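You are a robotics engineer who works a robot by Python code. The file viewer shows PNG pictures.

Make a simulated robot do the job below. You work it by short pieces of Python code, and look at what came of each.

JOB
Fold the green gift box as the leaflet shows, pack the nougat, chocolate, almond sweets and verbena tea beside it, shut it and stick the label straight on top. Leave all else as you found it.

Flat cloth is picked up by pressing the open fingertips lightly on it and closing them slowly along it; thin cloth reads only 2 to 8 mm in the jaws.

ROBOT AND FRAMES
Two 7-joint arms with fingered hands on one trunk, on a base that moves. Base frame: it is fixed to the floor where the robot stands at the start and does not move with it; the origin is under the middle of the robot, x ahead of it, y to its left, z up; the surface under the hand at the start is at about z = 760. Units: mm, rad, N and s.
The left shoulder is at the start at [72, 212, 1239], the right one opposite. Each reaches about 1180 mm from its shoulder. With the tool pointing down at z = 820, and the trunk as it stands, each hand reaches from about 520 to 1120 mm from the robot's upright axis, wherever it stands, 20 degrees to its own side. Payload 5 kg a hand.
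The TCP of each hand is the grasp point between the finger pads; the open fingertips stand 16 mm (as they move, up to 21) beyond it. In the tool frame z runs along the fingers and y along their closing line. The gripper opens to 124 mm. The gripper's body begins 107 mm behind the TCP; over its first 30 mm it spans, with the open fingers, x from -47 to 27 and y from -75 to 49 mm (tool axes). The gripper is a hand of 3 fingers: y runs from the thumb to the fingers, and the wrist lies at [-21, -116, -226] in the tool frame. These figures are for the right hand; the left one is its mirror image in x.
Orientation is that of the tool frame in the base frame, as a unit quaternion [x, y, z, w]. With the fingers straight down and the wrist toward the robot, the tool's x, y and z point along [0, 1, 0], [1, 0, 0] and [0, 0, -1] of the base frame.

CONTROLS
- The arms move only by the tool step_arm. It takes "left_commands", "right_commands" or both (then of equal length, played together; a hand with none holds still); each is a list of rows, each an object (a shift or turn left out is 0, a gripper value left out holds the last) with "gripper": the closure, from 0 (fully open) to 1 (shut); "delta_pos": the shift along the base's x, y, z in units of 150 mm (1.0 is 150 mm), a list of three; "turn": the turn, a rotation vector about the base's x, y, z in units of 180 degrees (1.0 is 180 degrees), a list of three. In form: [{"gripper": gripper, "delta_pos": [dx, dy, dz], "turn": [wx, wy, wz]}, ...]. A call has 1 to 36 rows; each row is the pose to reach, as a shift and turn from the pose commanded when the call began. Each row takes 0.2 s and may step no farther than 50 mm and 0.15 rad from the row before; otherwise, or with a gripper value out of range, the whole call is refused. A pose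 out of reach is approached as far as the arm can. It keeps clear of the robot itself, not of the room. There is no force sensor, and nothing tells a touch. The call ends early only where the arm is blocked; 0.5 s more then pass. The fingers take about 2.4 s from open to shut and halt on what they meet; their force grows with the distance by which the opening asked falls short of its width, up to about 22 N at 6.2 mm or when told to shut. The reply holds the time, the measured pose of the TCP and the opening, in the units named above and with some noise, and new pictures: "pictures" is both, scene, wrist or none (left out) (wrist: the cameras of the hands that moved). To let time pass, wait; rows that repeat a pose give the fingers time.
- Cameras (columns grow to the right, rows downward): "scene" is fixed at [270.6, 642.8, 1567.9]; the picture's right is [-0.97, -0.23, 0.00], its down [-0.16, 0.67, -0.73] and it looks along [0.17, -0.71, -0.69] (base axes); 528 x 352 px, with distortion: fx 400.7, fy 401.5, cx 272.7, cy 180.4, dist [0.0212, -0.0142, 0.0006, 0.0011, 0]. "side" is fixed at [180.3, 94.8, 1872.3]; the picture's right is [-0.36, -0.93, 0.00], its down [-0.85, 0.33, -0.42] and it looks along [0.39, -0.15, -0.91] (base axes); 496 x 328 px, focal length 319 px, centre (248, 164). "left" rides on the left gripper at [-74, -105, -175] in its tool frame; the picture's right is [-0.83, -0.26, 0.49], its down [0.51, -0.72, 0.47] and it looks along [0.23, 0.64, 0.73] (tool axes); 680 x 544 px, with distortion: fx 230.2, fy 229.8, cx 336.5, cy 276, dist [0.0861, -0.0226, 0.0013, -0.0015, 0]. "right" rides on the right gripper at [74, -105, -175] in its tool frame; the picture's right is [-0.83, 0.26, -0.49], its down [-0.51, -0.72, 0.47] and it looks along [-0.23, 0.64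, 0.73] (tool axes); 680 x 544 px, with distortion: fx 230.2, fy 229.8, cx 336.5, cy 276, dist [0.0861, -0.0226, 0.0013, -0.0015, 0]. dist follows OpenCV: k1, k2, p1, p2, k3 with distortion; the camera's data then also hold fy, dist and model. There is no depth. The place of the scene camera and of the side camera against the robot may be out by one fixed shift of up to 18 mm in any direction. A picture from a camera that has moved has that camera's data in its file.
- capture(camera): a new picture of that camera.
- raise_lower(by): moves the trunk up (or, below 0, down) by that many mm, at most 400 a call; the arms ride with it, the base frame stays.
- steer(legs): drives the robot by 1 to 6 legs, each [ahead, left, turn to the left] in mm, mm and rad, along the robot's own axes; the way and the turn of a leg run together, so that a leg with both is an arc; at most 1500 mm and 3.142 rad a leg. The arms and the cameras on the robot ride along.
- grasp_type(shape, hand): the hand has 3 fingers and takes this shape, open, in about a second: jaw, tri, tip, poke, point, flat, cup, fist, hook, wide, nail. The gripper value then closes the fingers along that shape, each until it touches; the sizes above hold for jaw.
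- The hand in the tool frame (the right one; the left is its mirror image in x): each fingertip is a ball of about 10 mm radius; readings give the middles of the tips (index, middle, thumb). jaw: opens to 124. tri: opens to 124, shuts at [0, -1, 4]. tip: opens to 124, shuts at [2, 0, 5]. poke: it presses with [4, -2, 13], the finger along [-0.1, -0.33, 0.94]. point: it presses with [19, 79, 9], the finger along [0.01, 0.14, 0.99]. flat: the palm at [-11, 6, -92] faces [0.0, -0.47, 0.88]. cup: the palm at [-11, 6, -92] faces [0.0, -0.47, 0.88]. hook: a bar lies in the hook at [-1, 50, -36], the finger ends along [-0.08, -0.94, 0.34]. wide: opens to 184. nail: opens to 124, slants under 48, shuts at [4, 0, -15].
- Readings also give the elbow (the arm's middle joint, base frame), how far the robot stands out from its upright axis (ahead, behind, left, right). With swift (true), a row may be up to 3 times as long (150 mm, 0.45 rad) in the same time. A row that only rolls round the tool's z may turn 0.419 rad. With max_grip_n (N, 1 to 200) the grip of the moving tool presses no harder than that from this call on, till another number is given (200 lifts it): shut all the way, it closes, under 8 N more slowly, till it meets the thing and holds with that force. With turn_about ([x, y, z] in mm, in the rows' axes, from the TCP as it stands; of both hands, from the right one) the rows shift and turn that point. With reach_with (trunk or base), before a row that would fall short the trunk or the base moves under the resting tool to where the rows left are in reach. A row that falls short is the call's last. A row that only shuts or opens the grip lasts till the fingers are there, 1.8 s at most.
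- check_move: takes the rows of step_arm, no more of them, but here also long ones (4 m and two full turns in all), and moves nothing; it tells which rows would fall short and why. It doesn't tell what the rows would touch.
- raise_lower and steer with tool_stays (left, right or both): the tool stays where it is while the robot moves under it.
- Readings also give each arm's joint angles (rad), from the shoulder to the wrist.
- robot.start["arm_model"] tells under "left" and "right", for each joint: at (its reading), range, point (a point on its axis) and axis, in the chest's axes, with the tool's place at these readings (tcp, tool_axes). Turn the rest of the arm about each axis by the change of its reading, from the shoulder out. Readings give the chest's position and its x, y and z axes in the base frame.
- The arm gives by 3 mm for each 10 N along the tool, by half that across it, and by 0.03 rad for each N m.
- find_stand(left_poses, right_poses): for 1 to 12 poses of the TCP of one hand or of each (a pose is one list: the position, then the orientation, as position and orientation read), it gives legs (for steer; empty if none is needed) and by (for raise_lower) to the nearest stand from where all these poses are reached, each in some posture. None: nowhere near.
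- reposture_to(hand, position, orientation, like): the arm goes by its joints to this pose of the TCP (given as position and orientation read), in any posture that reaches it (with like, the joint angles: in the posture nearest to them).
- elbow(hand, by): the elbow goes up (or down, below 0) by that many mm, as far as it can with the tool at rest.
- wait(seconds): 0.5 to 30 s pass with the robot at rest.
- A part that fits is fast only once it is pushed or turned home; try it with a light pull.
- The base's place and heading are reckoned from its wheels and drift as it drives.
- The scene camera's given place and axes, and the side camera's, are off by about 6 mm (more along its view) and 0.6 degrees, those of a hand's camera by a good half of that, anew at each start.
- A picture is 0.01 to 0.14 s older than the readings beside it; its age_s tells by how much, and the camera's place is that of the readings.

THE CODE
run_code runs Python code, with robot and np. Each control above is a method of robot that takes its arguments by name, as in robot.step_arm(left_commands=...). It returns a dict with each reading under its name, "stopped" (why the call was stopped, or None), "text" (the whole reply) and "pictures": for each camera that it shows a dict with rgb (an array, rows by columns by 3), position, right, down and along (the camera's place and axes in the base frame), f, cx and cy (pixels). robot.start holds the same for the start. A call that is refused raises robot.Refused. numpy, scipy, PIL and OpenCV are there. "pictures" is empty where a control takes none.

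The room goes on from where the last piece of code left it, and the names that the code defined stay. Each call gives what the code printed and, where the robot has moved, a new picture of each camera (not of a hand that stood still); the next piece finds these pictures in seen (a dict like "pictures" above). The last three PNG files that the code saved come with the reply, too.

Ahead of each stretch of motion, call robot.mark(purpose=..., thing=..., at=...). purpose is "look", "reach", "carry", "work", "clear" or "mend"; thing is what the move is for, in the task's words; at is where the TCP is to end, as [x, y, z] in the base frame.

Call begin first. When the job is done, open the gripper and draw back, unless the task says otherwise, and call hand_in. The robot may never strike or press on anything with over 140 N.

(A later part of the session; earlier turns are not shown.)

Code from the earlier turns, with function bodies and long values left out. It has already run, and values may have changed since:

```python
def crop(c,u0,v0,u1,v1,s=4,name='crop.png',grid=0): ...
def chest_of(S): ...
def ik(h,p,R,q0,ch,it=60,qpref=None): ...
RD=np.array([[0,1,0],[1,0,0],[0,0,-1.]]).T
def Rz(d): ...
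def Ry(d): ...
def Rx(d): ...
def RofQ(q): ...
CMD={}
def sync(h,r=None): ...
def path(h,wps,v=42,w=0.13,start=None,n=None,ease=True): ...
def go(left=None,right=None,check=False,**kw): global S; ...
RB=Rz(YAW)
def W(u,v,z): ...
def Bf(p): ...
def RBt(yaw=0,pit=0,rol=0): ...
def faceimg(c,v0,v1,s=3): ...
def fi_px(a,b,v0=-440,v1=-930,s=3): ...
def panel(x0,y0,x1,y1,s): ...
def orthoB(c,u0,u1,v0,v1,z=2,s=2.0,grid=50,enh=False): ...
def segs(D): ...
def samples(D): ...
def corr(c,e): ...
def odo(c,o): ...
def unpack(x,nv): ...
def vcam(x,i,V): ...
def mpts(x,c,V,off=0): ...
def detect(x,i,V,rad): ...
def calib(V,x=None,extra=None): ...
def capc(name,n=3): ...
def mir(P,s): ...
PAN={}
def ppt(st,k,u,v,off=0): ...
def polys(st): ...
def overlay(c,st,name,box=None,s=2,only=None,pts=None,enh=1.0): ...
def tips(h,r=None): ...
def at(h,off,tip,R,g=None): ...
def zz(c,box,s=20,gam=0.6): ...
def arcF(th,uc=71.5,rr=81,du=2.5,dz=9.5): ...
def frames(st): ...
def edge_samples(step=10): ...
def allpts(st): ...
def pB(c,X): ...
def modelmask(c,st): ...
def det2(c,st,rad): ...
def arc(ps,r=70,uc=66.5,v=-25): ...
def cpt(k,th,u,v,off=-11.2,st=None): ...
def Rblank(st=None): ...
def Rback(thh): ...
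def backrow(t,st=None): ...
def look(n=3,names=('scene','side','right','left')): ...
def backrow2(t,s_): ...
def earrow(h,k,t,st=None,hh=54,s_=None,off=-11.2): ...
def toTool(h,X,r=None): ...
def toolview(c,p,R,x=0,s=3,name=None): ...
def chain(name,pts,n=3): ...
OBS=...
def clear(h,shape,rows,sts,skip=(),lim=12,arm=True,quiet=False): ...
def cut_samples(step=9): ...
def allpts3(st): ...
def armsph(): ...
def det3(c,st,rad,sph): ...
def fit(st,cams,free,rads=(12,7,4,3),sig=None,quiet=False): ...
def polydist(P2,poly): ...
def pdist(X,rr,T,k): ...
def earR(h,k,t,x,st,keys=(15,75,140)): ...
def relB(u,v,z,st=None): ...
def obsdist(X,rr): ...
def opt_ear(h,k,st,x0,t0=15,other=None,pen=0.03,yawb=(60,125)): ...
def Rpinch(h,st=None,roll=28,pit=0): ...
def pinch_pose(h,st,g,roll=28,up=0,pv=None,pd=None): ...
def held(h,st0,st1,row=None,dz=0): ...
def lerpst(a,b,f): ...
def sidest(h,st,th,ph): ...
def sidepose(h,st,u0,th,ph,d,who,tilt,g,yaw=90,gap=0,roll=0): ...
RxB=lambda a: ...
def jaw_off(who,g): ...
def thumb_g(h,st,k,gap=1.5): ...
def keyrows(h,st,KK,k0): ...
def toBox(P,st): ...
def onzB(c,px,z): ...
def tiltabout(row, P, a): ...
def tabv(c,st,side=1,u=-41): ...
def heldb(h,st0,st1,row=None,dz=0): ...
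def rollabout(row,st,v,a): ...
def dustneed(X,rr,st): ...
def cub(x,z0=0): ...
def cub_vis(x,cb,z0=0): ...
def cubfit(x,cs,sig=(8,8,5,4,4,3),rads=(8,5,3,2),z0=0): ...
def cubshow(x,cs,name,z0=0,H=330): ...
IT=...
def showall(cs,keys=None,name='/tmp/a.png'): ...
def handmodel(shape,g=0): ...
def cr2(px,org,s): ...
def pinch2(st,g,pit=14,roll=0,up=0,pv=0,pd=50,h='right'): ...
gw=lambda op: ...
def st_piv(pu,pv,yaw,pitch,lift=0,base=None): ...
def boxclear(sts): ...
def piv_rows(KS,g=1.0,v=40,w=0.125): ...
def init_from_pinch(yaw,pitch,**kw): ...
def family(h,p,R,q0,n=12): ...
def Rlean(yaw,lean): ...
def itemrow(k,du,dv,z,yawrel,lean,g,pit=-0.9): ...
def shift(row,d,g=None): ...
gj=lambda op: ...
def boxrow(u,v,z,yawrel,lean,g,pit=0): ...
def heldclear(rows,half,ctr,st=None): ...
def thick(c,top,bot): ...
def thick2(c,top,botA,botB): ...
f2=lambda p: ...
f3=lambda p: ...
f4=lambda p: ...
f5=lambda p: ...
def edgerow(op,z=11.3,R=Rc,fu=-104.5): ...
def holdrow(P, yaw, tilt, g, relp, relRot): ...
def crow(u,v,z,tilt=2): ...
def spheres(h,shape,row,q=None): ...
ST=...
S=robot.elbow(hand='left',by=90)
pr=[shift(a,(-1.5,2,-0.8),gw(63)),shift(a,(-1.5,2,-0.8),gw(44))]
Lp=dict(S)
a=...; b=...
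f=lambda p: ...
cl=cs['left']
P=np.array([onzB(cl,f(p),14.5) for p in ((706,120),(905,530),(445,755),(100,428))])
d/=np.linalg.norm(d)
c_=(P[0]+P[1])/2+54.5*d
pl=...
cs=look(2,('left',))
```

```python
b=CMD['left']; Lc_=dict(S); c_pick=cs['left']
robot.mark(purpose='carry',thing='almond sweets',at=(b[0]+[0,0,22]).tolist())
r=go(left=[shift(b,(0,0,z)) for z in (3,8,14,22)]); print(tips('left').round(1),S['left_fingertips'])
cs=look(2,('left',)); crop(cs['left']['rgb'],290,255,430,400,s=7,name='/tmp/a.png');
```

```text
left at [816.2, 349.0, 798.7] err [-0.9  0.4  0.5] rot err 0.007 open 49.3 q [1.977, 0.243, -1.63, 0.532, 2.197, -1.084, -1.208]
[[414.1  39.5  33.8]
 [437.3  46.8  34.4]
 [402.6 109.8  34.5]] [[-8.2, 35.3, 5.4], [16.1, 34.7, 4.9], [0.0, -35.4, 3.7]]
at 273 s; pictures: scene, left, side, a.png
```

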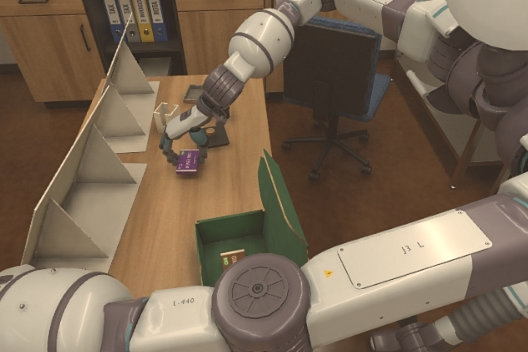

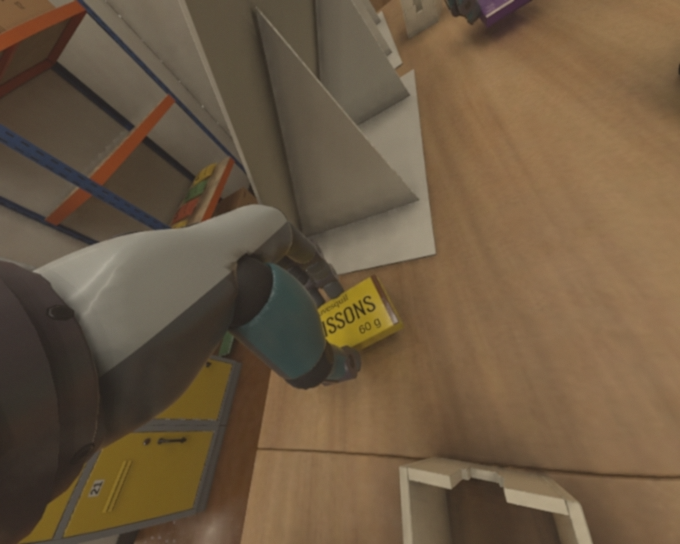

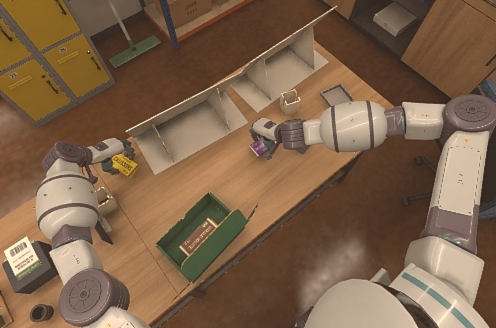

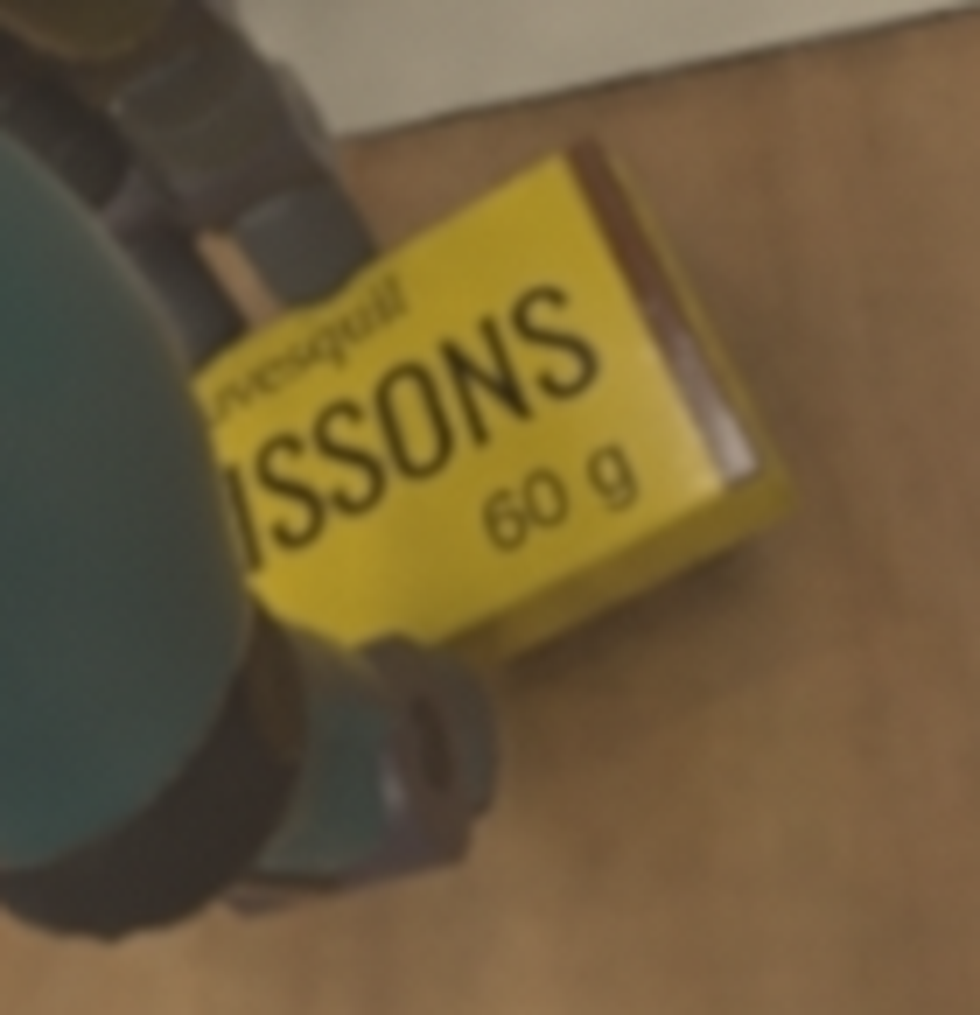

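```python
pT=np.array(Lc_['left_position']); RT=RofQ(Lc_['left_orientation']); f=lambda p:cr2(p,(290,255),7)
P=np.array([onzB(c_pick,f(p),14.5) for p in ((602,136),(765,468),(437,642),(190,378))]); 
d=(P[3]-P[0])/np.linalg.norm(P[3]-P[0])+(P[2]-P[1])/np.linalg.norm(P[2]-P[1]); d/=np.linalg.norm(d); c_=(P[0]+P[1])/2+54.5*d; yw=np.degrees(np.arctan2(d[1],d[0])); print(c_,yw)
rel_s=RT.T@(W(c_[0],c_[1],7.25)-pT); relRs=RT.T@RB@Rz(yw); print(rel_s)
pT=np.array(Lp['right_position']); RT=RofQ(Lp['right_orientation']); tp=tips('right',Lp)
rel_v=RT.T@(W(131.3,-371,6)-pT); relRv=RT.T@RB@Rz(-4.5); print(rel_v)
robot.mark(purpose='carry',thing='almond sweets and verbena tea',at=(CMD['left'][0]+[0,0,70]).tolist())
S=robot.raise_lower(by=70); print(S['stopped'],S['left_opening'],S['right_opening']); sync('left'); sync('right')
print(Bf(CMD['left'][0]),Bf(CMD['right'][0]),Bf(np.array(S['left_elbow'])),Bf(np.array(S['right_elbow'])),S['left_joint angles'],S['right_joint angles'])
OBS.pop('calis',None); OBS.pop('verbena',None)
g=CMD['left'][2]; e=np.array([2.6,-1.5,0])
def srow(u,v,z,tilt=2.5): return holdrow(relB(u,v,z)+e,ST['yaw'],tilt,g,rel_s,relRs)
pl=path('left',[holdrow((330,95,122),13,1,g,rel_s,relRs),srow(150,45,126),srow(18,42,116),srow(4,42,70),srow(-3,42,24+7.25+2.5)],v=36)
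print(len(pl)); clear('left','jaw',pl,ST,lim=30); heldclear(pl,(55,27,7.5),rel_s); go(left=pl,check=True);
```

```text
[416.4  75.   14.5] 16.279657211455422
[ 2.8 -0.4  9.4]
[-2.8 -0.4 10. ]
None 49.3 53.5
[412.5  74.6 108.1] [ 134.7 -369.9  107. ] [-42.4 231.9 365.3] [-341.7 -648.   356. ] [1.758, 0.096, -0.7, 0.354, 1.314, -1.304, -1.25] [1.321, 1.19, -1.028, 1.984, 0.754, -1.105, 0.956]
15
left [(13.5, 14, 'thumb', 'inL'), (13.5, 14, 'thumb', 'topL'), (18.8, 14, 'thumb', 'sideL'), (20.0, 14, 'cam', 'dustL'), (21.3, 0, 'index', 'easel'), (22.2, 14, 'thumb', 'earBL'), (23.3, 14, 'thumb', 'earFL'), (25.8, 14, 'mtip', 'base'), (26.1, 14, 'ttip', 'base'), (27.0, 14, 'itip', 'base'), (28.1, 14, 'mtip', 'table'), (28.4, 14, 'ttip', 'table'), (29.3, 14, 'itip', 'table'), (30.0, 12, 'cam', 'tuck')]
held {'front': (np.float64(15.5), 12)}
every row is in reach
left fingertips at the last pose, as now bent (base frame): [[443.0, 160.0, 799.0], [464.0, 171.0, 798.0], [419.0, 227.0, 800.0]]
at 275 s; pictures: scene, right, left, side
```

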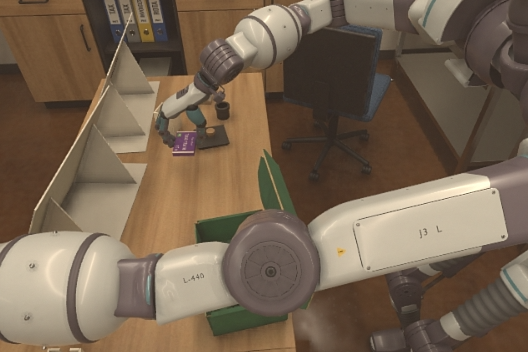

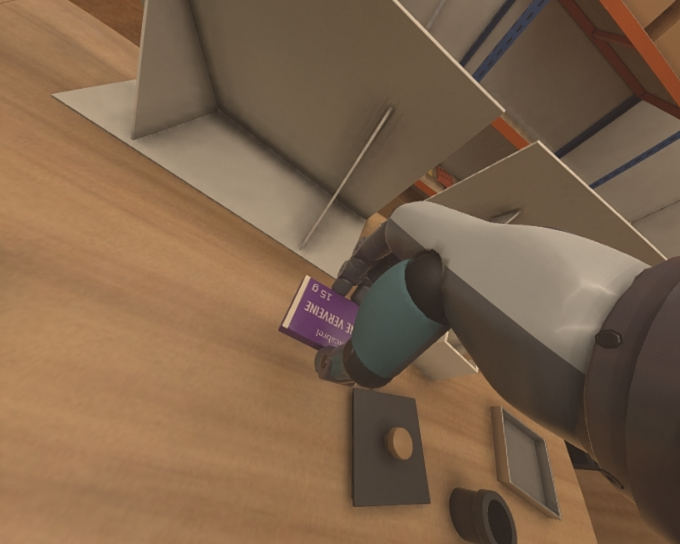

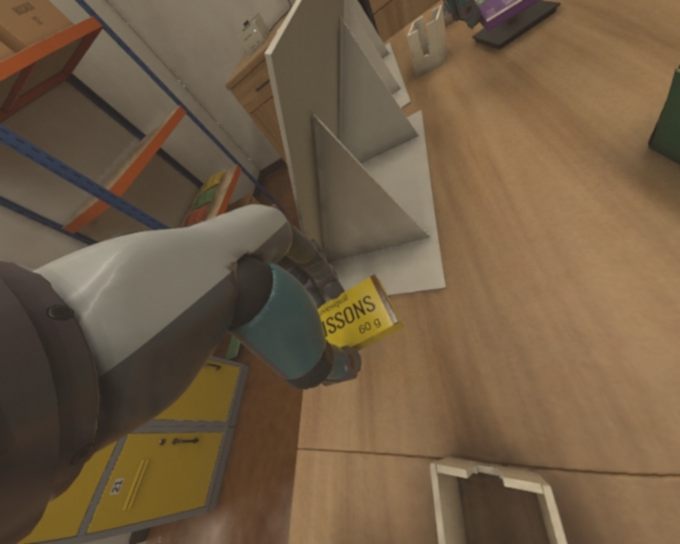

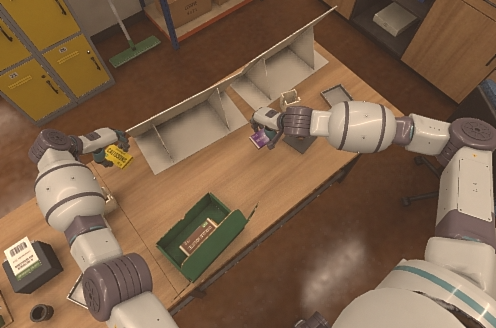

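```python
robot.mark(purpose='carry',thing='almond sweets',at=pl[-1][0].tolist())
S=robot.elbow(hand='left',by=48); sync('left'); print(S['stopped'],S['left_opening'],Bf(np.array(S['left_elbow'])),S['left_joint angles'])
pl=path('left',[holdrow((330,95,122),13,1,g,rel_s,relRs),srow(150,45,126),srow(14,42,116),srow(2,42,70),srow(-3,42,24+7.25+2.5)],v=36)
b_=clear('left','jaw',pl,ST,lim=22)
if S['left_joint angles'][2]<-1.3 and S['left_opening']>47:
    r=go(left=pl[:9]); print(Bf(np.array(S['left_elbow'])))
    clear('left','jaw',pl[9:],ST,lim=40,skip=[('*','base'),('*','table'),('thumb','*')])
```

```text
None 49.6 [-34.6 237.4 413.3] [1.93, 0.136, -1.876, 0.326, 2.498, -1.124, -1.332]
left [(13.5, 14, 'thumb', 'inL'), (13.5, 14, 'thumb', 'topL'), (18.8, 14, 'thumb', 'sideL'), (20.0, 14, 'cam', 'dustL'), (21.3, 0, 'index', 'easel')]
left at [539.8, 250.3, 895.5] err [ 0.6 -2.1  0.5] rot err 0.007 open 49.8 q [2.236, 0.738, -2.082, 1.73, 2.217, -0.665, -0.866]
[-133.3  508.1  525.6]
left [(20.0, 5, 'cam', 'dustL'), (29.0, 3, 'cam', 'tuck'), (32.2, 4, 'ttip', 'inL'), (33.5, 3, 'ttip', 'topL'), (35.4, 0, 'ttip', 'front'), (35.6, 0, 'mtip', 'front'), (35.7, 5, 'ttip', 'earBL'), (36.0, 4, 'ttip', 'earFL'), (37.6, 5, 'ttip', 'sideL'), (38.2, 0, 'itip', 'front'), (39.2, 5, 'cam', 'lid')]
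at 279 s; pictures: scene, left, side
```

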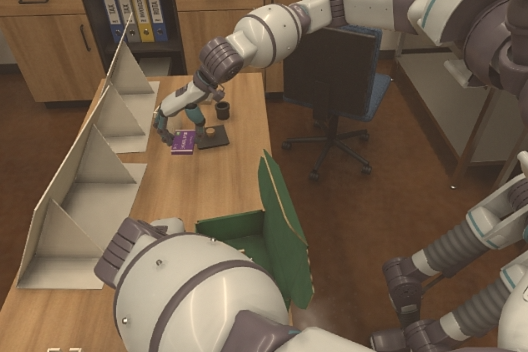

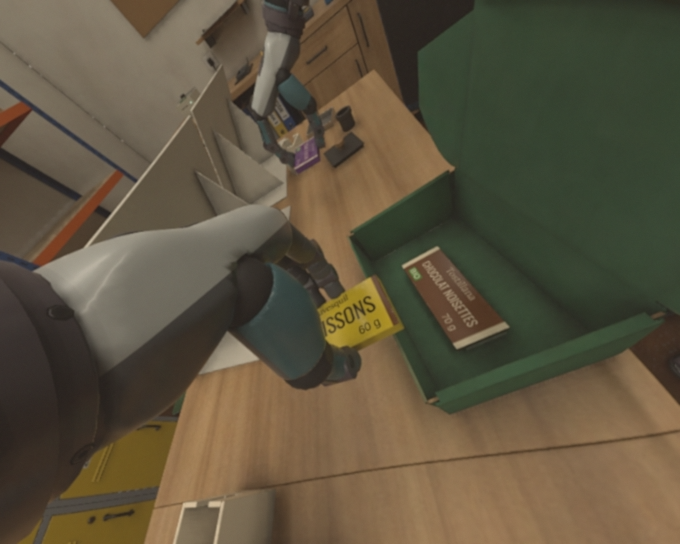

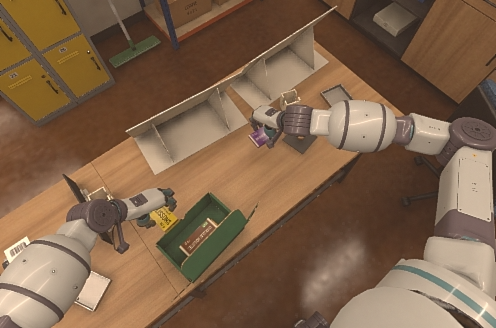

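```python
cs=look(3); al=[cs[k] for k in ('scene','side','left')]
ST=fit(ST,al,['u','v','yaw','front','back','lid','tuck','dustL','dustR'],rads=(5,3,2),sig=dict(u=3,back=1,tuck=2,dustL=3,dustR=3,lid=1,front=2))
CH=np.array([toBox(onzB(cs['left'],p,23.7),ST) for p in ((402,266),(438,247),(509,327),(456,349))]); print(CH.round(1),CH.mean(0))
overlay(cs['left'],ST,'/tmp/a.png',(330,0,680,430),s=2.4)
e=np.array([1.0,0.5,0])
pl=path('left',[srow(16,42,116),srow(3,42,70),srow(-3,42,24+7.25+2.5)],v=32)
b_=clear('left','jaw',pl,ST,lim=22); heldclear(pl,(55,27,7.5),rel_s)
if min(d for d,i in b_.values())>8:
    r=go(left=pl); print(toBox(Bf(np.array(S['left_position'])+RofQ(S['left_orientation'])@rel_s),ST),tips('left').round(1))
```

```text
[126, 127, 68] rms 0.81 {'u': '11.5(0.9)', 'v': '21.5(0.2)', 'yaw': '6.4(0.1)', 'front': '88.9(0.7)', 'back': '79.5(0.6)', 'lid': '-0.2(0.7)', 'tuck': '42.3(0.5)', 'dustL': '5.7(1.2)', 'dustR': '13.1(0.6)'}
[[ 28.  -58.3  22.6]
 [-26.9 -57.7  22.6]
 [-26.8  73.   22.6]
 [ 28.5  73.   22.6]] [ 0.7  7.5 22.6]
left [(11.6, 6, 'thumb', 'inL'), (11.6, 6, 'thumb', 'topL'), (16.8, 6, 'thumb', 'sideL'), (19.9, 6, 'thumb', 'earBL'), (20.0, 6, 'cam', 'dustL')]
held {'front': (np.float64(15.8), 4)}
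left at [435.1, 196.6, 802.8] err [ 0.1 -1.5 -0.4] rot err 0.003 open 49.5 q [2.18, 0.787, -2.192, 1.984, 1.868, -0.447, -0.585]
[-2.5 41.  32.2] [[-2.2 27.4 39.1]
 [21.4 29.3 37.6]
 [-3.4 95.8 38.7]]
at 282 s; pictures: scene, left, side, a.png
```

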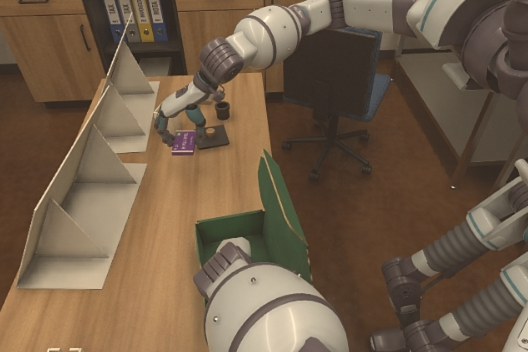

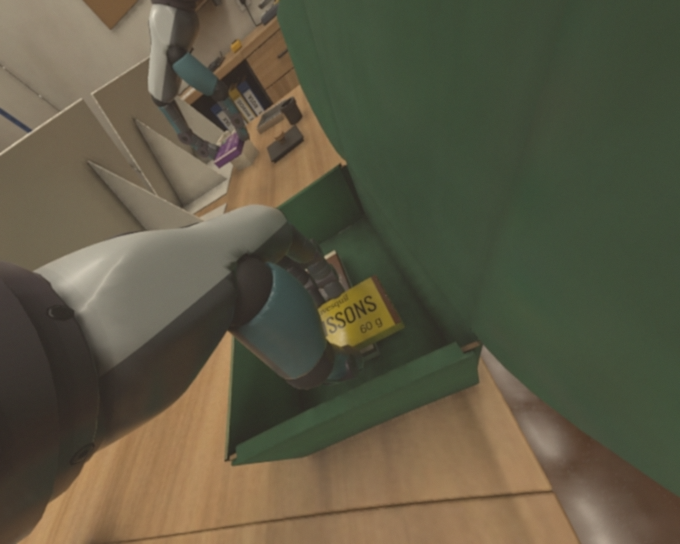

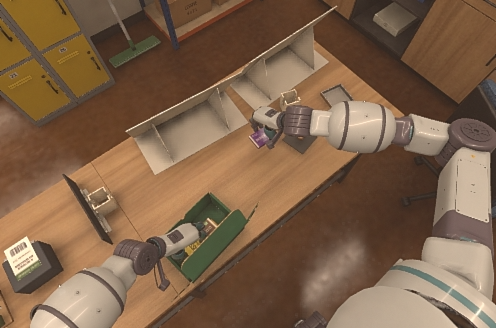

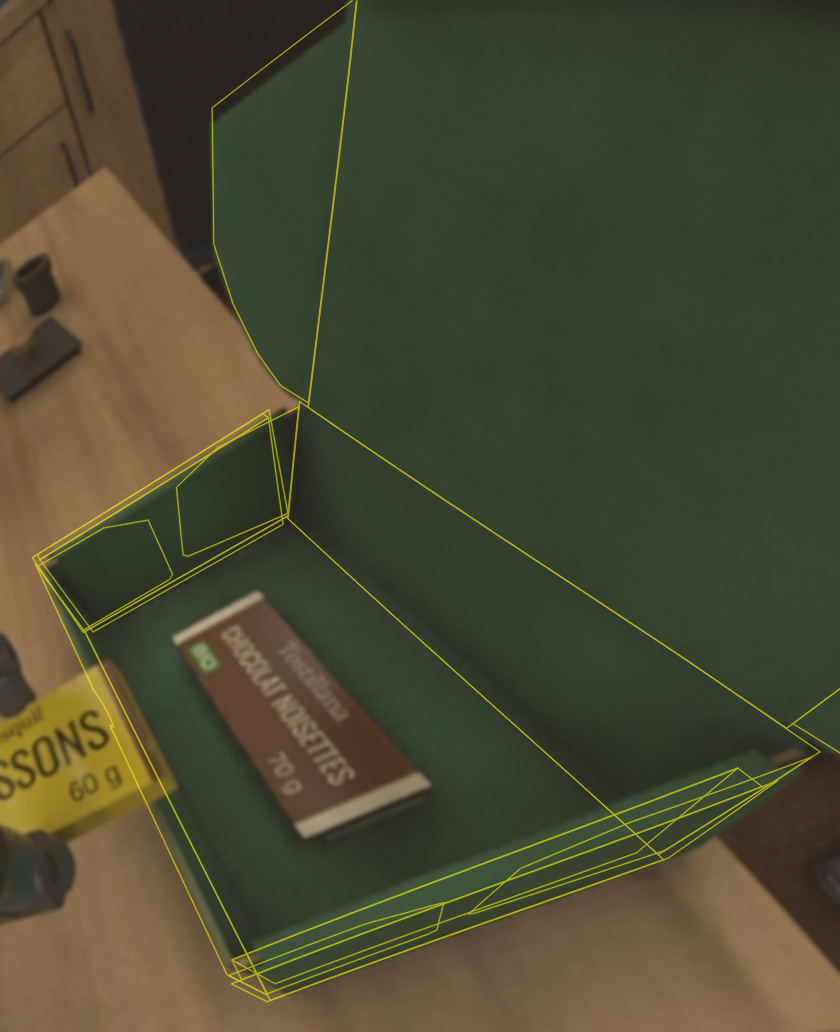

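```python
b=CMD['left']
robot.mark(purpose='clear',thing='almond sweets',at=b[0].tolist())
r=go(left=[[b[0],b[1],gj(63)]]); print(tips('left').round(1))
cs=look(2,('left',)); crop(cs['left']['rgb'],290,235,430,400,s=6,name='/tmp/a.png');
print([toBox(onzB(cs['left'],p,38.2),ST).round(1) for p in ((376,275),(399,322))])
```

```text
left at [435.0, 196.4, 802.6] err [ 0.  -1.7 -0.6] rot err 0.003 open 62.0 q [2.178, 0.787, -2.192, 1.984, 1.871, -0.447, -0.588]
[[ -3.   19.6  39. ]
 [ 21.5  22.   37.2]
 [ -4.3 104.   38.5]]
[array([-55.5,  11.4,  37.1]), array([-54.1,  64.9,  37.1])]
at 283 s; pictures: scene, left, side, a.png
```

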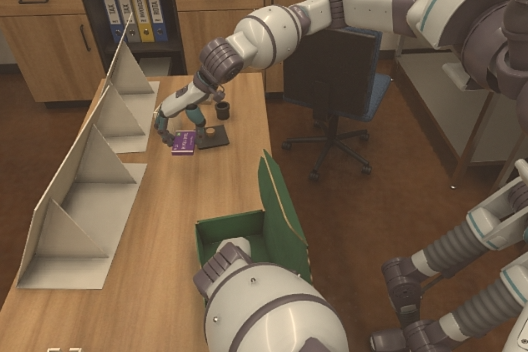

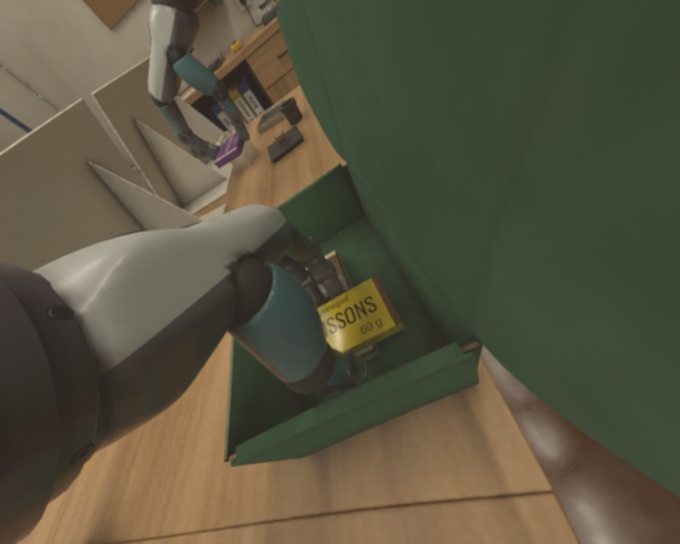

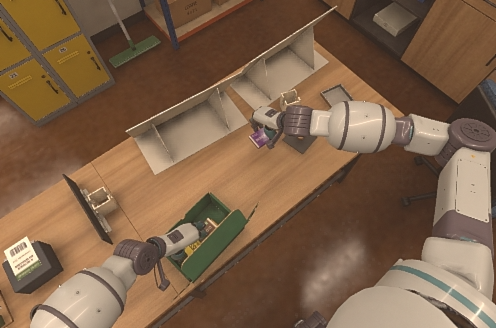

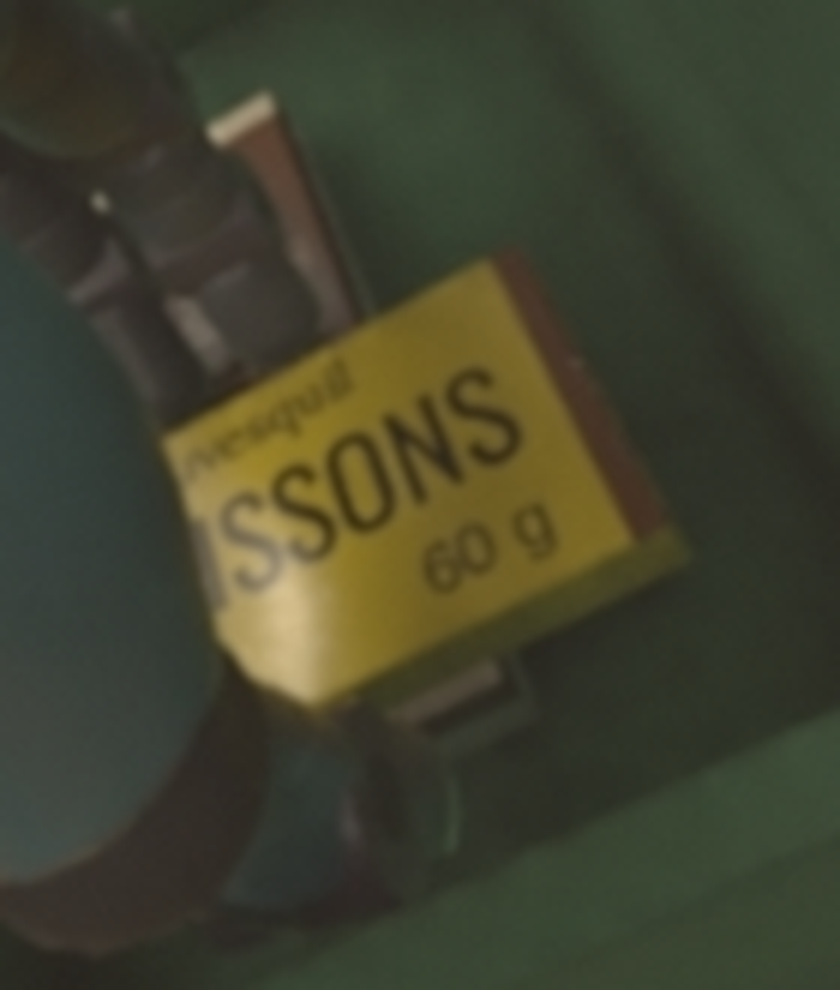

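```python
for k in ('back','lid','tuck','dustL','dustR','front'): print(k,PAN[k])
for k in ('lid','tuck','dustL','dustR'): print(k,np.array([toBox(p,ST) for p in polys(ST)[k]]).round(1).tolist())
```

```text
back ('base', (-76.5, 0), (0, 1), [(-76.5, 118), (-158.5, 118), (-158.5, -118), (-76.5, -118)])
lid ('back', (-158.5, 0), (0, 1), [(-158.5, 110), (-310, 110), (-310, -110), (-158.5, -110)])
tuck ('lid', (-310, 0), (0, 1), [(-310, 107), (-372, 106), (-383, 100), (-387, 88), (-387, -88), (-383, -100), (-372, -106), (-310, -107)])
dustL ('lid', (0, 110), (1, 0), [(-161, 110), (-165, 130), (-178, 148), (-200, 168), (-226, 183), (-278, 183), (-304, 110)])
dustR ('lid', (0, -110), (-1, 0), [(-161, -110), (-165, -130), (-178, -148), (-200, -168), (-226, -183), (-278, -183), (-304, -110)])
front ('base', (76.5, 0), (0, -1), [(76.5, 118), (158, 118), (158, 11), (150, 8), (147, 0), (150, -8), (158, -11), (158, -118), (76.5, -118)])
lid [[-91.4, 110.0, 80.6], [-119.5, 110.0, 229.5], [-119.5, -110.0, 229.5], [-91.4, -110.0, 80.6]]
tuck [[-119.5, 107.0, 229.5], [-87.0, 106.0, 282.3], [-81.3, 100.0, 291.7], [-79.2, 88.0, 295.1], [-79.2, -88.0, 295.1], [-81.3, -100.0, 291.7], [-87.0, -106.0, 282.3], [-119.5, -107.0, 229.5]]
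dustL [[-91.8, 110.0, 83.1], [-90.6, 129.9, 87.4], [-91.3, 147.8, 100.5], [-93.4, 167.7, 122.5], [-96.8, 182.6, 148.3], [-106.4, 182.6, 199.4], [-118.4, 110.0, 223.6]]
dustR [[-91.8, -110.0, 83.1], [-88.1, -129.5, 87.9], [-86.6, -147.0, 101.4], [-86.2, -166.5, 123.9], [-87.7, -181.1, 150.0], [-97.3, -181.1, 201.1], [-118.4, -110.0, 223.6]]
at 283 s; pictures: none, as the robot has not moved
```

```python
SG={'left':1,'right':-1}; DK={'left':'dustL','right':'dustR'}
def Rflap(h,st,yaw_out,roll,pit):
    """hand orientation relative to the lid (upright lid = plain down); pit<0: wrist back"""
    s=SG[h]; al=st['back']+st['lid']-90
    return RB@Rz(st['yaw'])@Ry(al+pit)@Rx(-s*roll)@Rz(s*yaw_out)@RD
def idx_off(op): g=gj(op); return (9-g,71.3-61.3*g,4+g)
def thb_off(op): g=gj(op); return (0,-72+61*g,2+2*g)
def flapc(h,st,x,beta,rb=11.0,s0=73):
    s=SG[h]
    if beta<=90: S_=s0+10*np.cos(np.radians(beta)); o=-1.0-10*np.sin(np.radians(beta))
    else: S_=s0-10*np.radians(beta-90); o=-rb
    return ppt(st,DK[h],-158.5-x,s*(110+S_),o)
def toLid(P,st): T=frames(st)['lid']; L=(np.array(P)-T[1])@T[0]; return np.array([-L[0]-158.5,L[1],L[2]])
def gg(h,op): return gj(op)
def frow(h,st,x,beta,op,yaw_out,roll,pit,d=(0,0,0),s0=73):
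    return list(at(h,idx_off(op),flapc(h,st,x,beta,s0=s0)+Rz(st['yaw'])@np.array(d,float),Rflap(h,st,yaw_out,roll,pit),gg(h,op)))
def thumbL(h,row,st):
    op=124*(1-row[2]); o=np.array(thb_off(op))*([-1,1,1] if h=='left' else 1); return toLid(Bf(row[0]+row[1]@o),st)
ch=chest_of(S)
for h in ('left','right'):
    s=SG[h]; q=np.array([1.3,1.3,-1.3,2.2,0.6,-0.9,-1.0*s]) if h=='right' else np.array([1.3,1.3,-1.3,2.2,0.6,-0.9,1.0])
    if h=='right': q=np.array(S['right_joint angles'])
    for th,beta,al,op,yo,ro in ((ST[DK[h]],20,0,80,25,12),(45,55,0,80,25,15),(75,85,0,80,25,20),(97,107,0,80,25,20),(97,190,0,56,25,20),(97,190,30,56,25,20),(97,190,60,56,25,20)):
        st=dict(ST,dustL=th,dustR=th,back=ST['back']+min(al,36)/6,lid=ST['lid']+al-min(al,36)/6)
        row=frow(h,st,102,beta,op,yo,ro,-12)
        q,ep,er,pts=ik(h,row[0],row[1],q,ch,it=80)
        S_=dict(S); S[h+'_joint angles']=q; b_=clear(h,'jaw',[row],st,lim=14,quiet=True); S.update(S_)
        print(h,th,al,'thumb',thumbL(h,row,st).round(),'q',q.round(2),round(ep),'elbow',Bf(pts[3]).round(),'wrist',Bf(pts[5]).round(),{k:v[0] for k,v in b_.items()})
```

```text
left 5.685240863601095 0 thumb [ 91. 159. -90.] q [ 0.4  0.3 -0.6  2.5 -0.8 -1.7  1.1] 139 elbow [-529.  324.    3.] wrist [-259.   64.  239.] {('index', 'dustL'): 4.6, ('itip', 'dustL'): -0.8}
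left 45 0 thumb [ 93. 139. -45.] q [ 0.5  0.1 -0.3  2.5 -0.4 -1.7  0.8] 120 elbow [-458.  246.   -8.] wrist [-182.  124.  317.] {('index', 'dustL'): 5.8, ('itip', 'dustL'): -0.4}
left 75 0 thumb [ 95. 108. -26.] q [ 0.6  0.1 -0.3  2.5 -0.2 -1.7  0.9] 105 elbow [-442.  264.   -4.] wrist [-176.  136.  325.] {('index', 'dustL'): 7.5, ('itip', 'dustL'): -0.2}
left 97 0 thumb [ 95.  81. -24.] q [ 0.5  0.1 -0.4  2.5 -0.4 -1.7  0.9] 93 elbow [-446.  225.   -8.] wrist [-189.   90.  327.] {('thumb', 'lid'): 12.6, ('ttip', 'lid'): 11.9, ('index', 'tuck'): 13.6, ('thumb', 'tuck'): 12.7, ('index', 'dustL'): 6.5, ('itip', 'dustL'): -0.2, ('thumb', 'dustL'): 13.9}
left 97 0 thumb [ 96.  92. -17.] q [ 0.5  0.1 -0.4  2.5 -0.4 -1.7  0.9] 98 elbow [-446.  229.   -8.] wrist [-187.   96.  326.] {('thumb', 'lid'): 7.8, ('ttip', 'lid'): 4.5, ('index', 'dustL'): 7.2, ('itip', 'dustL'): -0.2, ('thumb', 'dustL'): 12.1, ('ttip', 'dustL'): 12.7}
left 97 30 thumb [ 96.  92. -17.] q [ 0.6 -0.4 -0.   2.5 -0.5 -2.   0.3] 30 elbow [-411.   35.   31.] wrist [-148.  148.  369.] {('thumb', 'lid'): 7.8, ('ttip', 'lid'): 4.5, ('index', 'dustL'): 7.2, ('itip', 'dustL'): -0.2, ('thumb', 'dustL'): 12.1, ('ttip', 'dustL'): 12.7}
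left 97 60 thumb [ 96.  92. -17.] q [ 0.9 -0.4  0.3  2.1 -0.8 -2.  -0. ] 154 elbow [-313.   47.   60.] wrist [ -5. 241. 313.] {('thumb', 'lid'): 7.8, ('ttip', 'lid'): 4.5, ('itip', 'sideL'): 13.3, ('itip', 'topL'): 12.4, ('itip', 'inL'): 12.4, ('index', 'dustL'): 7.2, ('itip', 'dustL'): -0.2, ('thumb', 'dustL'): 12.1, ('ttip', 'dustL'): 12.7}
right 13.066194036344525 0 thumb [  91. -158.  -80.] q [ 0.5  0.6 -0.2  2.5  0.3 -1.4  1. ] 110 elbow [-473. -487.   75.] wrist [-179. -248.  305.] {('index', 'dustR'): 4.4, ('itip', 'dustR'): -0.8}
right 45 0 thumb [  93. -139.  -45.] q [ 0.5  0.1 -0.1  2.5  0.2 -1.6  0.6] 86 elbow [-457. -276.   -5.] wrist [-168. -217.  326.] {('index', 'dustR'): 5.8, ('itip', 'dustR'): -0.4}
right 75 0 thumb [  95. -108.  -26.] q [ 0.5  0.1 -0.1  2.5  0.2 -1.6  0.6] 71 elbow [-448. -258.   -6.] wrist [-167. -196.  330.] {('index', 'dustR'): 7.5, ('itip', 'dustR'): -0.2}
right 97 0 thumb [ 95. -81. -24.] q [ 0.5  0.  -0.2  2.5  0.  -1.6  0.6] 70 elbow [-447. -216.   -8.] wrist [-171. -154.  333.] {('thumb', 'lid'): 12.6, ('ttip', 'lid'): 11.9, ('index', 'tuck'): 13.6, ('thumb', 'tuck'): 12.7, ('index', 'dustR'): 6.5, ('itip', 'dustR'): -0.2, ('thumb', 'dustR'): 13.9}
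right 97 0 thumb [ 96. -92. -17.] q [ 0.5  0.  -0.2  2.5  0.1 -1.6  0.6] 73 elbow [-448. -219.   -8.] wrist [-169. -164.  332.] {('thumb', 'lid'): 7.8, ('ttip', 'lid'): 4.5, ('index', 'dustR'): 7.2, ('itip', 'dustR'): -0.2, ('thumb', 'dustR'): 12.1, ('ttip', 'dustR'): 12.7}
right 97 30 thumb [ 96. -92. -17.] q [ 1.7  0.9 -1.3  2.3  1.  -1.5  1.8] 0 elbow [-206. -573.  362.] wrist [ -89. -148.  407.] {('thumb', 'lid'): 7.8, ('ttip', 'lid'): 4.5, ('index', 'dustR'): 7.2, ('itip', 'dustR'): -0.2, ('thumb', 'dustR'): 12.1, ('ttip', 'dustR'): 12.7}
right 97 60 thumb [ 96. -92. -17.] q [ 1.9  0.8 -1.6  1.9  1.5 -1.5  1.6] 0 elbow [-136. -515.  422.] wrist [  78. -129.  381.] {('thumb', 'lid'): 7.8, ('ttip', 'lid'): 4.5, ('itip', 'topR'): 12.6, ('itip', 'inR'): 12.6, ('index', 'dustR'): 7.2, ('itip', 'dustR'): -0.2, ('thumb', 'dustR'): 12.1, ('ttip', 'dustR'): 12.7}
at 283 s; pictures: none, as the robot has not moved
```

```python
b=CMD['left']; gl=b[2]
pl=path('left',[[b[0]+[0,0,28],b[1],gl],srow(8,40,85)[:2]+[gl],srow(36,46,124)[:2]+[gl],(W(190,135,150),RBt(-50,0),gj(82)),(W(322,203,128),RBt(-5.5,0),gj(100))],v=42)
sync('right'); g=CMD['right'][2]; er=np.array([1.5,0,0])
def vrow(u,v,z,tilt=2.5): return holdrow(relB(u,v,z)+er,ST['yaw']+90,0,g,rel_v,relRv) if tilt==0 else (lambda R:[W(*(relB(u,v,z)+er))-R@rel_v,R,g])(RB@Rz(ST['yaw'])@Ry(tilt)@Rz(90)@relRv.T)
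a=CMD['right']
pr=path('right',[holdrow((135,-290,112),25,0,g,rel_v,relRv),holdrow((120,-150,124),72,0,g,rel_v,relRv),vrow(40,-52,118),vrow(14,-45,112)],v=36)
pr2=path('right',[vrow(4,-45,70),vrow(-2,-45,23.7+6+2.5)],start=pr[-1],v=30)
print(len(pl),len(pr)); clear('left','jaw',pl,ST,lim=22); clear('right','wide',pr+pr2,ST,lim=24); heldclear(pr+pr2,(50,29,6),rel_v)
def pairclear(pl,pr,shl='jaw',shr='wide'):
    n=max(len(pl),len(pr)); ql=np.array(S['left_joint angles']); qr=np.array(S['right_joint angles']); best=(1e9,)
    for i in range(n):
        nl,Xl,rl,ql=spheres('left',shl,pl[min(i,len(pl)-1)],ql); nr,Xr,rr,qr=spheres('right',shr,pr[min(i,len(pr)-1)],qr)
        D=np.linalg.norm(Xl[:,None]-Xr[None],axis=2)-rl[:,None]-rr[None]; j=np.unravel_index(D.argmin(),D.shape)
        if D.min()<best[0]: best=(round(D.min()),i,nl[j[0]],nr[j[1]])
    print('pair',best,ql.round(2),qr.round(2))
pairclear(pl,pr); go(left=pl,right=pr,check=True);
```

```text
14 16
left [(14.8, 0, 'thumb', 'inL'), (14.8, 0, 'thumb', 'topL'), (18.6, 0, 'ttip', 'inL'), (20.7, 0, 'thumb', 'sideL'), (21.8, 0, 'thumb', 'earBL')]
right [(12.2, 19, 'thumb', 'inR'), (12.2, 19, 'thumb', 'topR'), (13.4, 19, 'cam', 'dustR'), (17.3, 19, 'thumb', 'earBR'), (17.7, 19, 'thumb', 'sideR'), (19.0, 19, 'thumb', 'earFR')]
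held {'front': (np.float64(16.4), 16)}
pair (166, 13, 'cam', 'middle') [ 2.5  0.5 -2.5  1.5  1.3 -0.5  1.2] [ 1.5  0.7 -1.2  1.9  1.6 -1.2 -0.6]
every row is in reach
left fingertips at the last pose, as now bent (base frame): [[730.0, 439.0, 882.0], [724.0, 463.0, 882.0], [647.0, 426.0, 883.0]]
right fingertips at the last pose, as now bent (base frame): [[467.0, 157.0, 878.0], [487.0, 167.0, 877.0], [506.0, 95.0, 879.0]]
at 283 s; pictures: scene, side
```

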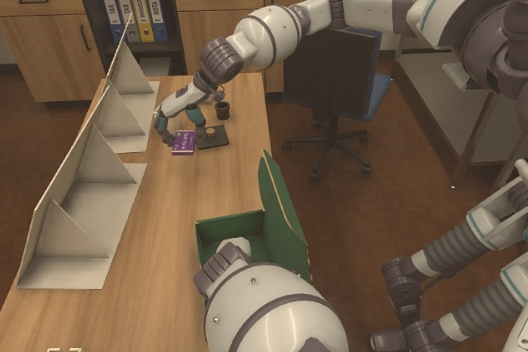

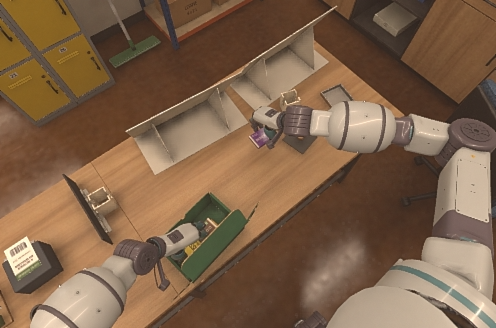

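```python
robot.mark(purpose='carry',thing='verbena tea',at=pr2[-1][0].tolist())
r=go(left=pl,right=pr); print(Bf(np.array(S['right_elbow'])),Bf(np.array(S['left_elbow'])))
clear('right','wide',pr2,ST,lim=70,skip=[(n,'*') for n in('thumb','ttip','itip','mtip','index','middle','palm','stalk')])
cs=look(3); al=[cs[k] for k in ('scene','side','right')]
ST=fit(ST,al,['u','v','yaw','front','back','lid','tuck','dustL','dustR'],rads=(5,3,2),sig=dict(u=3,back=1,tuck=2,dustL=3,dustR=3,lid=1,front=2))
overlay(cs['right'],ST,'/tmp/a.png',(0,0,450,544),s=2);
```

```text
left at [688.3, 437.4, 887.6] err [ 0.1 -0.7 -0.4] rot err 0.002 open 100.4 q [2.232, 0.674, -2.117, 1.489, 1.166, -0.7, 1.014]
right at [489.2, 127.2, 880.5] err [ 0.1 -0.6 -1.6] rot err 0.004 open 53.5 q [1.525, 0.721, -1.171, 1.895, 1.613, -1.199, -0.634]
[-168.3 -504.   291.4] [-117.2  486.9  524.6]
right [(13.4, 3, 'cam', 'dustR'), (32.6, 1, 'cam', 'tuck'), (40.9, 3, 'cam', 'lid'), (52.9, 3, 'forearm', 'dustR'), (68.6, 2, 'wrist', 'tuck')]
[109, 106, 47] rms 0.83 {'u': '13.9(0.8)', 'v': '22.5(0.3)', 'yaw': '6.7(0.1)', 'front': '89.5(0.8)', 'back': '78.3(0.6)', 'lid': '0.7(0.6)', 'tuck': '43.0(0.4)', 'dustL': '3.5(0.6)', 'dustR': '11.8(0.8)'}
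at 287 s; pictures: scene, right, left, side, a.png
```

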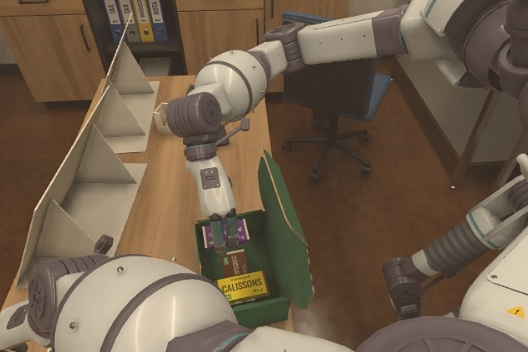

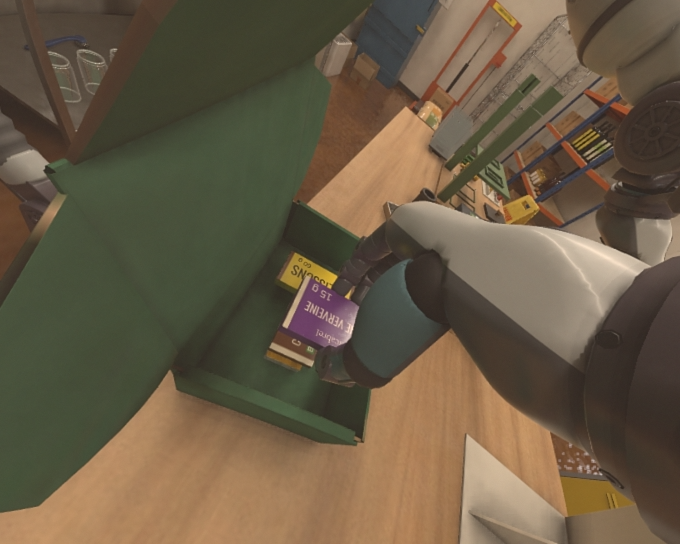

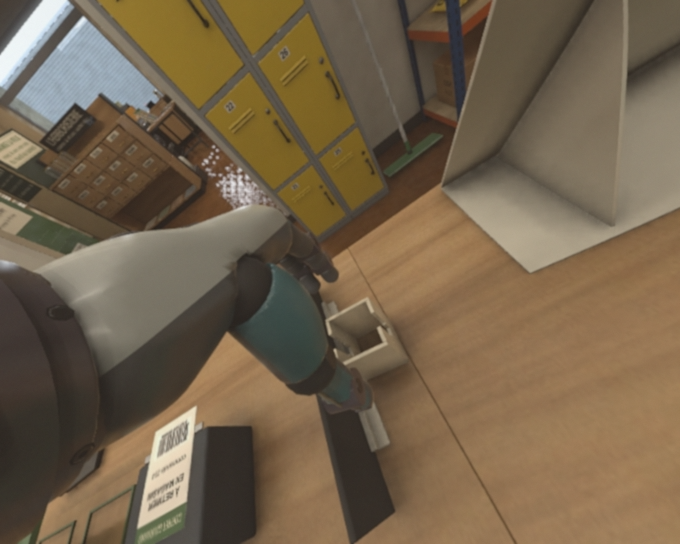

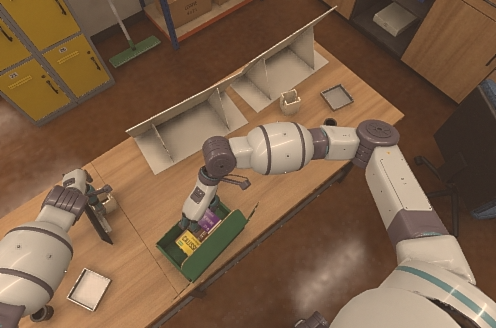

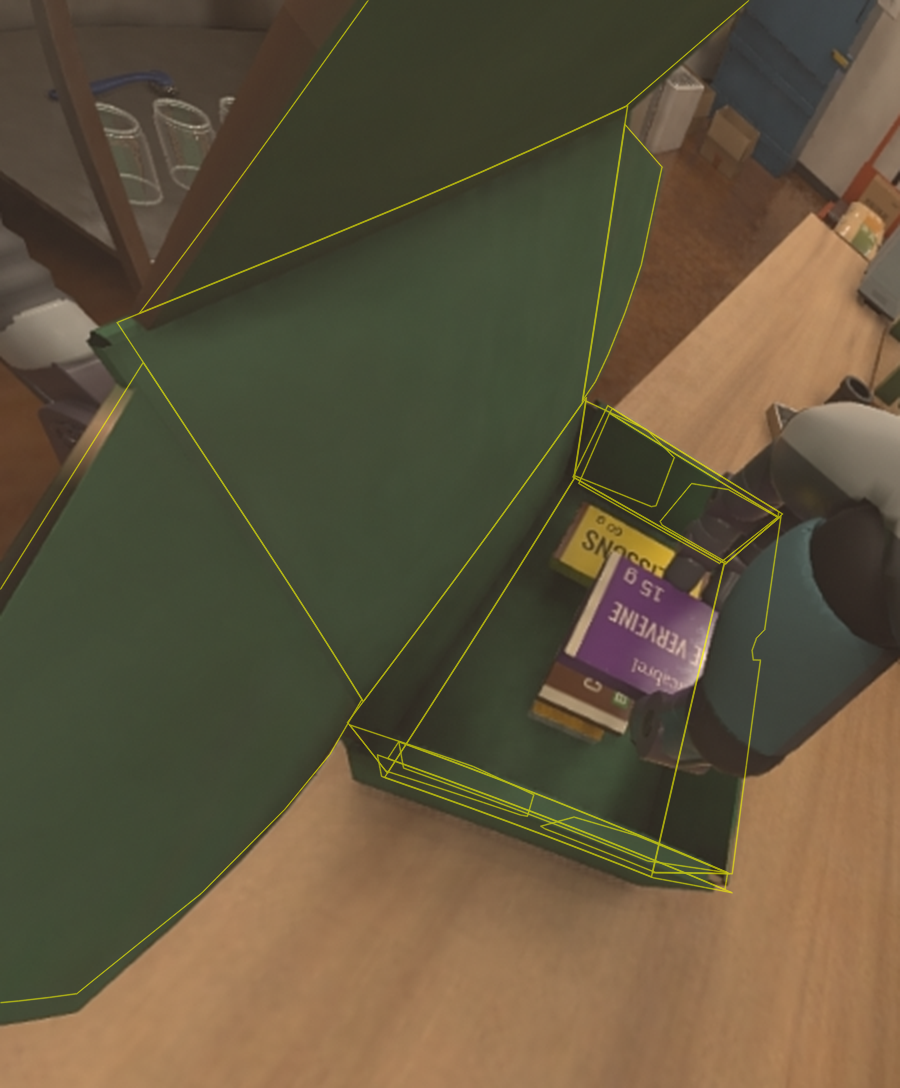

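```python
ST=fit(dict(ST,u=10.5,back=80.2,lid=-0.7),al,['u','v','yaw','front','tuck','dustL','dustR','lid'],rads=(4,3,2),sig=dict(u=3,tuck=2,dustL=3,dustR=3,lid=1,front=2))
c=cs['right']; f=lambda p:cr2(p,(0,0),2)
print([toBox(onzB(c,f(p),23.7),ST).round(1) for p in ((538,696),(624,731))],[toBox(onzB(c,f(p),38.2),ST).round(1) for p in ((583,503),(555,549))],[toBox(onzB(cs['scene'],p,38.2),ST).round(1) for p in ((215,281),(264,270),(269,292),(219,303))])
er=np.array([0.3,0.3,0])
pr2=path('right',[vrow(5,-44,70,3),vrow(0,-43.5,23.7+6+3,3)],v=26)
b_=clear('right','wide',pr2,ST,lim=24); heldclear(pr2,(50,29,6),rel_v)
if min(d for d,i in b_.values())>8:
    r=go(right=pr2); print(toBox(Bf(np.array(S['right_position'])+RofQ(S['right_orientation'])@rel_v),ST),[toBox(t,ST).round(1) for t in tips('right')])
```

```text
[108, 103, 47] rms 0.84 {'u': '11.7(0.5)', 'v': '22.2(0.3)', 'yaw': '6.8(0.1)', 'front': '88.4(0.7)', 'tuck': '43.2(0.5)', 'dustL': '3.3(0.6)', 'dustR': '11.2(0.8)', 'lid': '-1.3(0.2)'}
[array([-26. , -63.8,  22.6]), array([ 29.6, -62.1,  22.6])] [array([-57.6,  67.9,  37.1]), array([-58.6,  21.1,  37.1])] [array([52. , 17.4, 37.1]), array([-57.5,  15.3,  37.1]), array([-55.9,  70.9,  37.1]), array([50.8, 71.3, 37.1])]
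right [(14.1, 3, 'thumb', 'inR'), (14.1, 3, 'thumb', 'topR'), (17.8, 3, 'cam', 'dustR'), (19.5, 3, 'thumb', 'earBR'), (19.6, 3, 'thumb', 'sideR'), (20.6, 3, 'thumb', 'earFR')]
held {'front': (np.float64(17.5), 0)}
right at [474.4, 125.5, 802.8] err [-0.5  1.8 -0. ] rot err 0.009 open 53.5 q [1.421, 0.71, -1.206, 1.868, 1.538, -1.127, -0.695]
[  0.8 -41.4  31.5] [array([-8.8, -4.5, 37.1]), array([13.7, -4.1, 36.7]), array([ -0.9, -77.8,  38.6])]
at 288 s; pictures: scene, right, side
```

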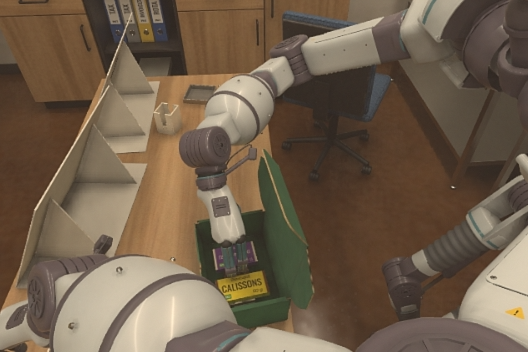

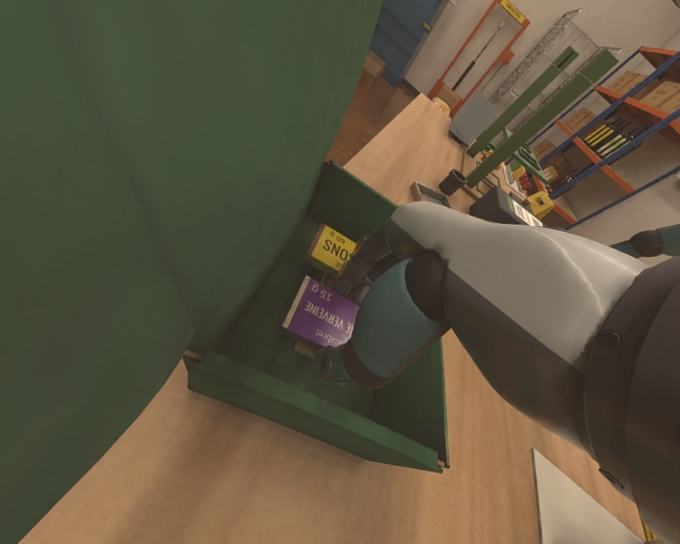

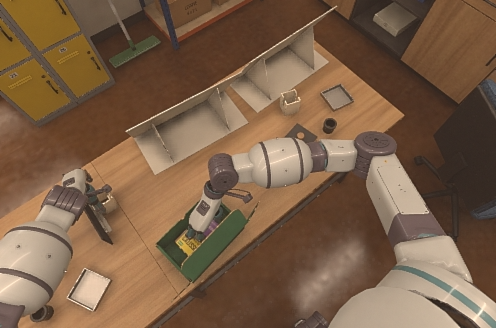

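```python
a=CMD['right']
robot.mark(purpose='clear',thing='verbena tea',at=a[0].tolist())
r=go(right=[[a[0],a[1],gw(69)]]); print([toBox(t,ST).round(1) for t in tips('right')])
cs=look(3)
crop(cs['left']['rgb'],305,280,425,400,s=8,name='/tmp/a.png'); crop(cs['right']['rgb'],250,200,400,400,s=5,name='/tmp/b.png');
```

```text
right at [474.5, 125.2, 802.9] err [-0.4  1.5  0.1] rot err 0.009 open 70.0 q [1.421, 0.712, -1.206, 1.869, 1.538, -1.127, -0.695]
[array([-8.4,  3.5, 37.3]), array([14.4,  5.4, 37.4]), array([ -2.2, -86.9,  38.1])]
at 290 s; pictures: scene, right, side, a.png, b.png
```

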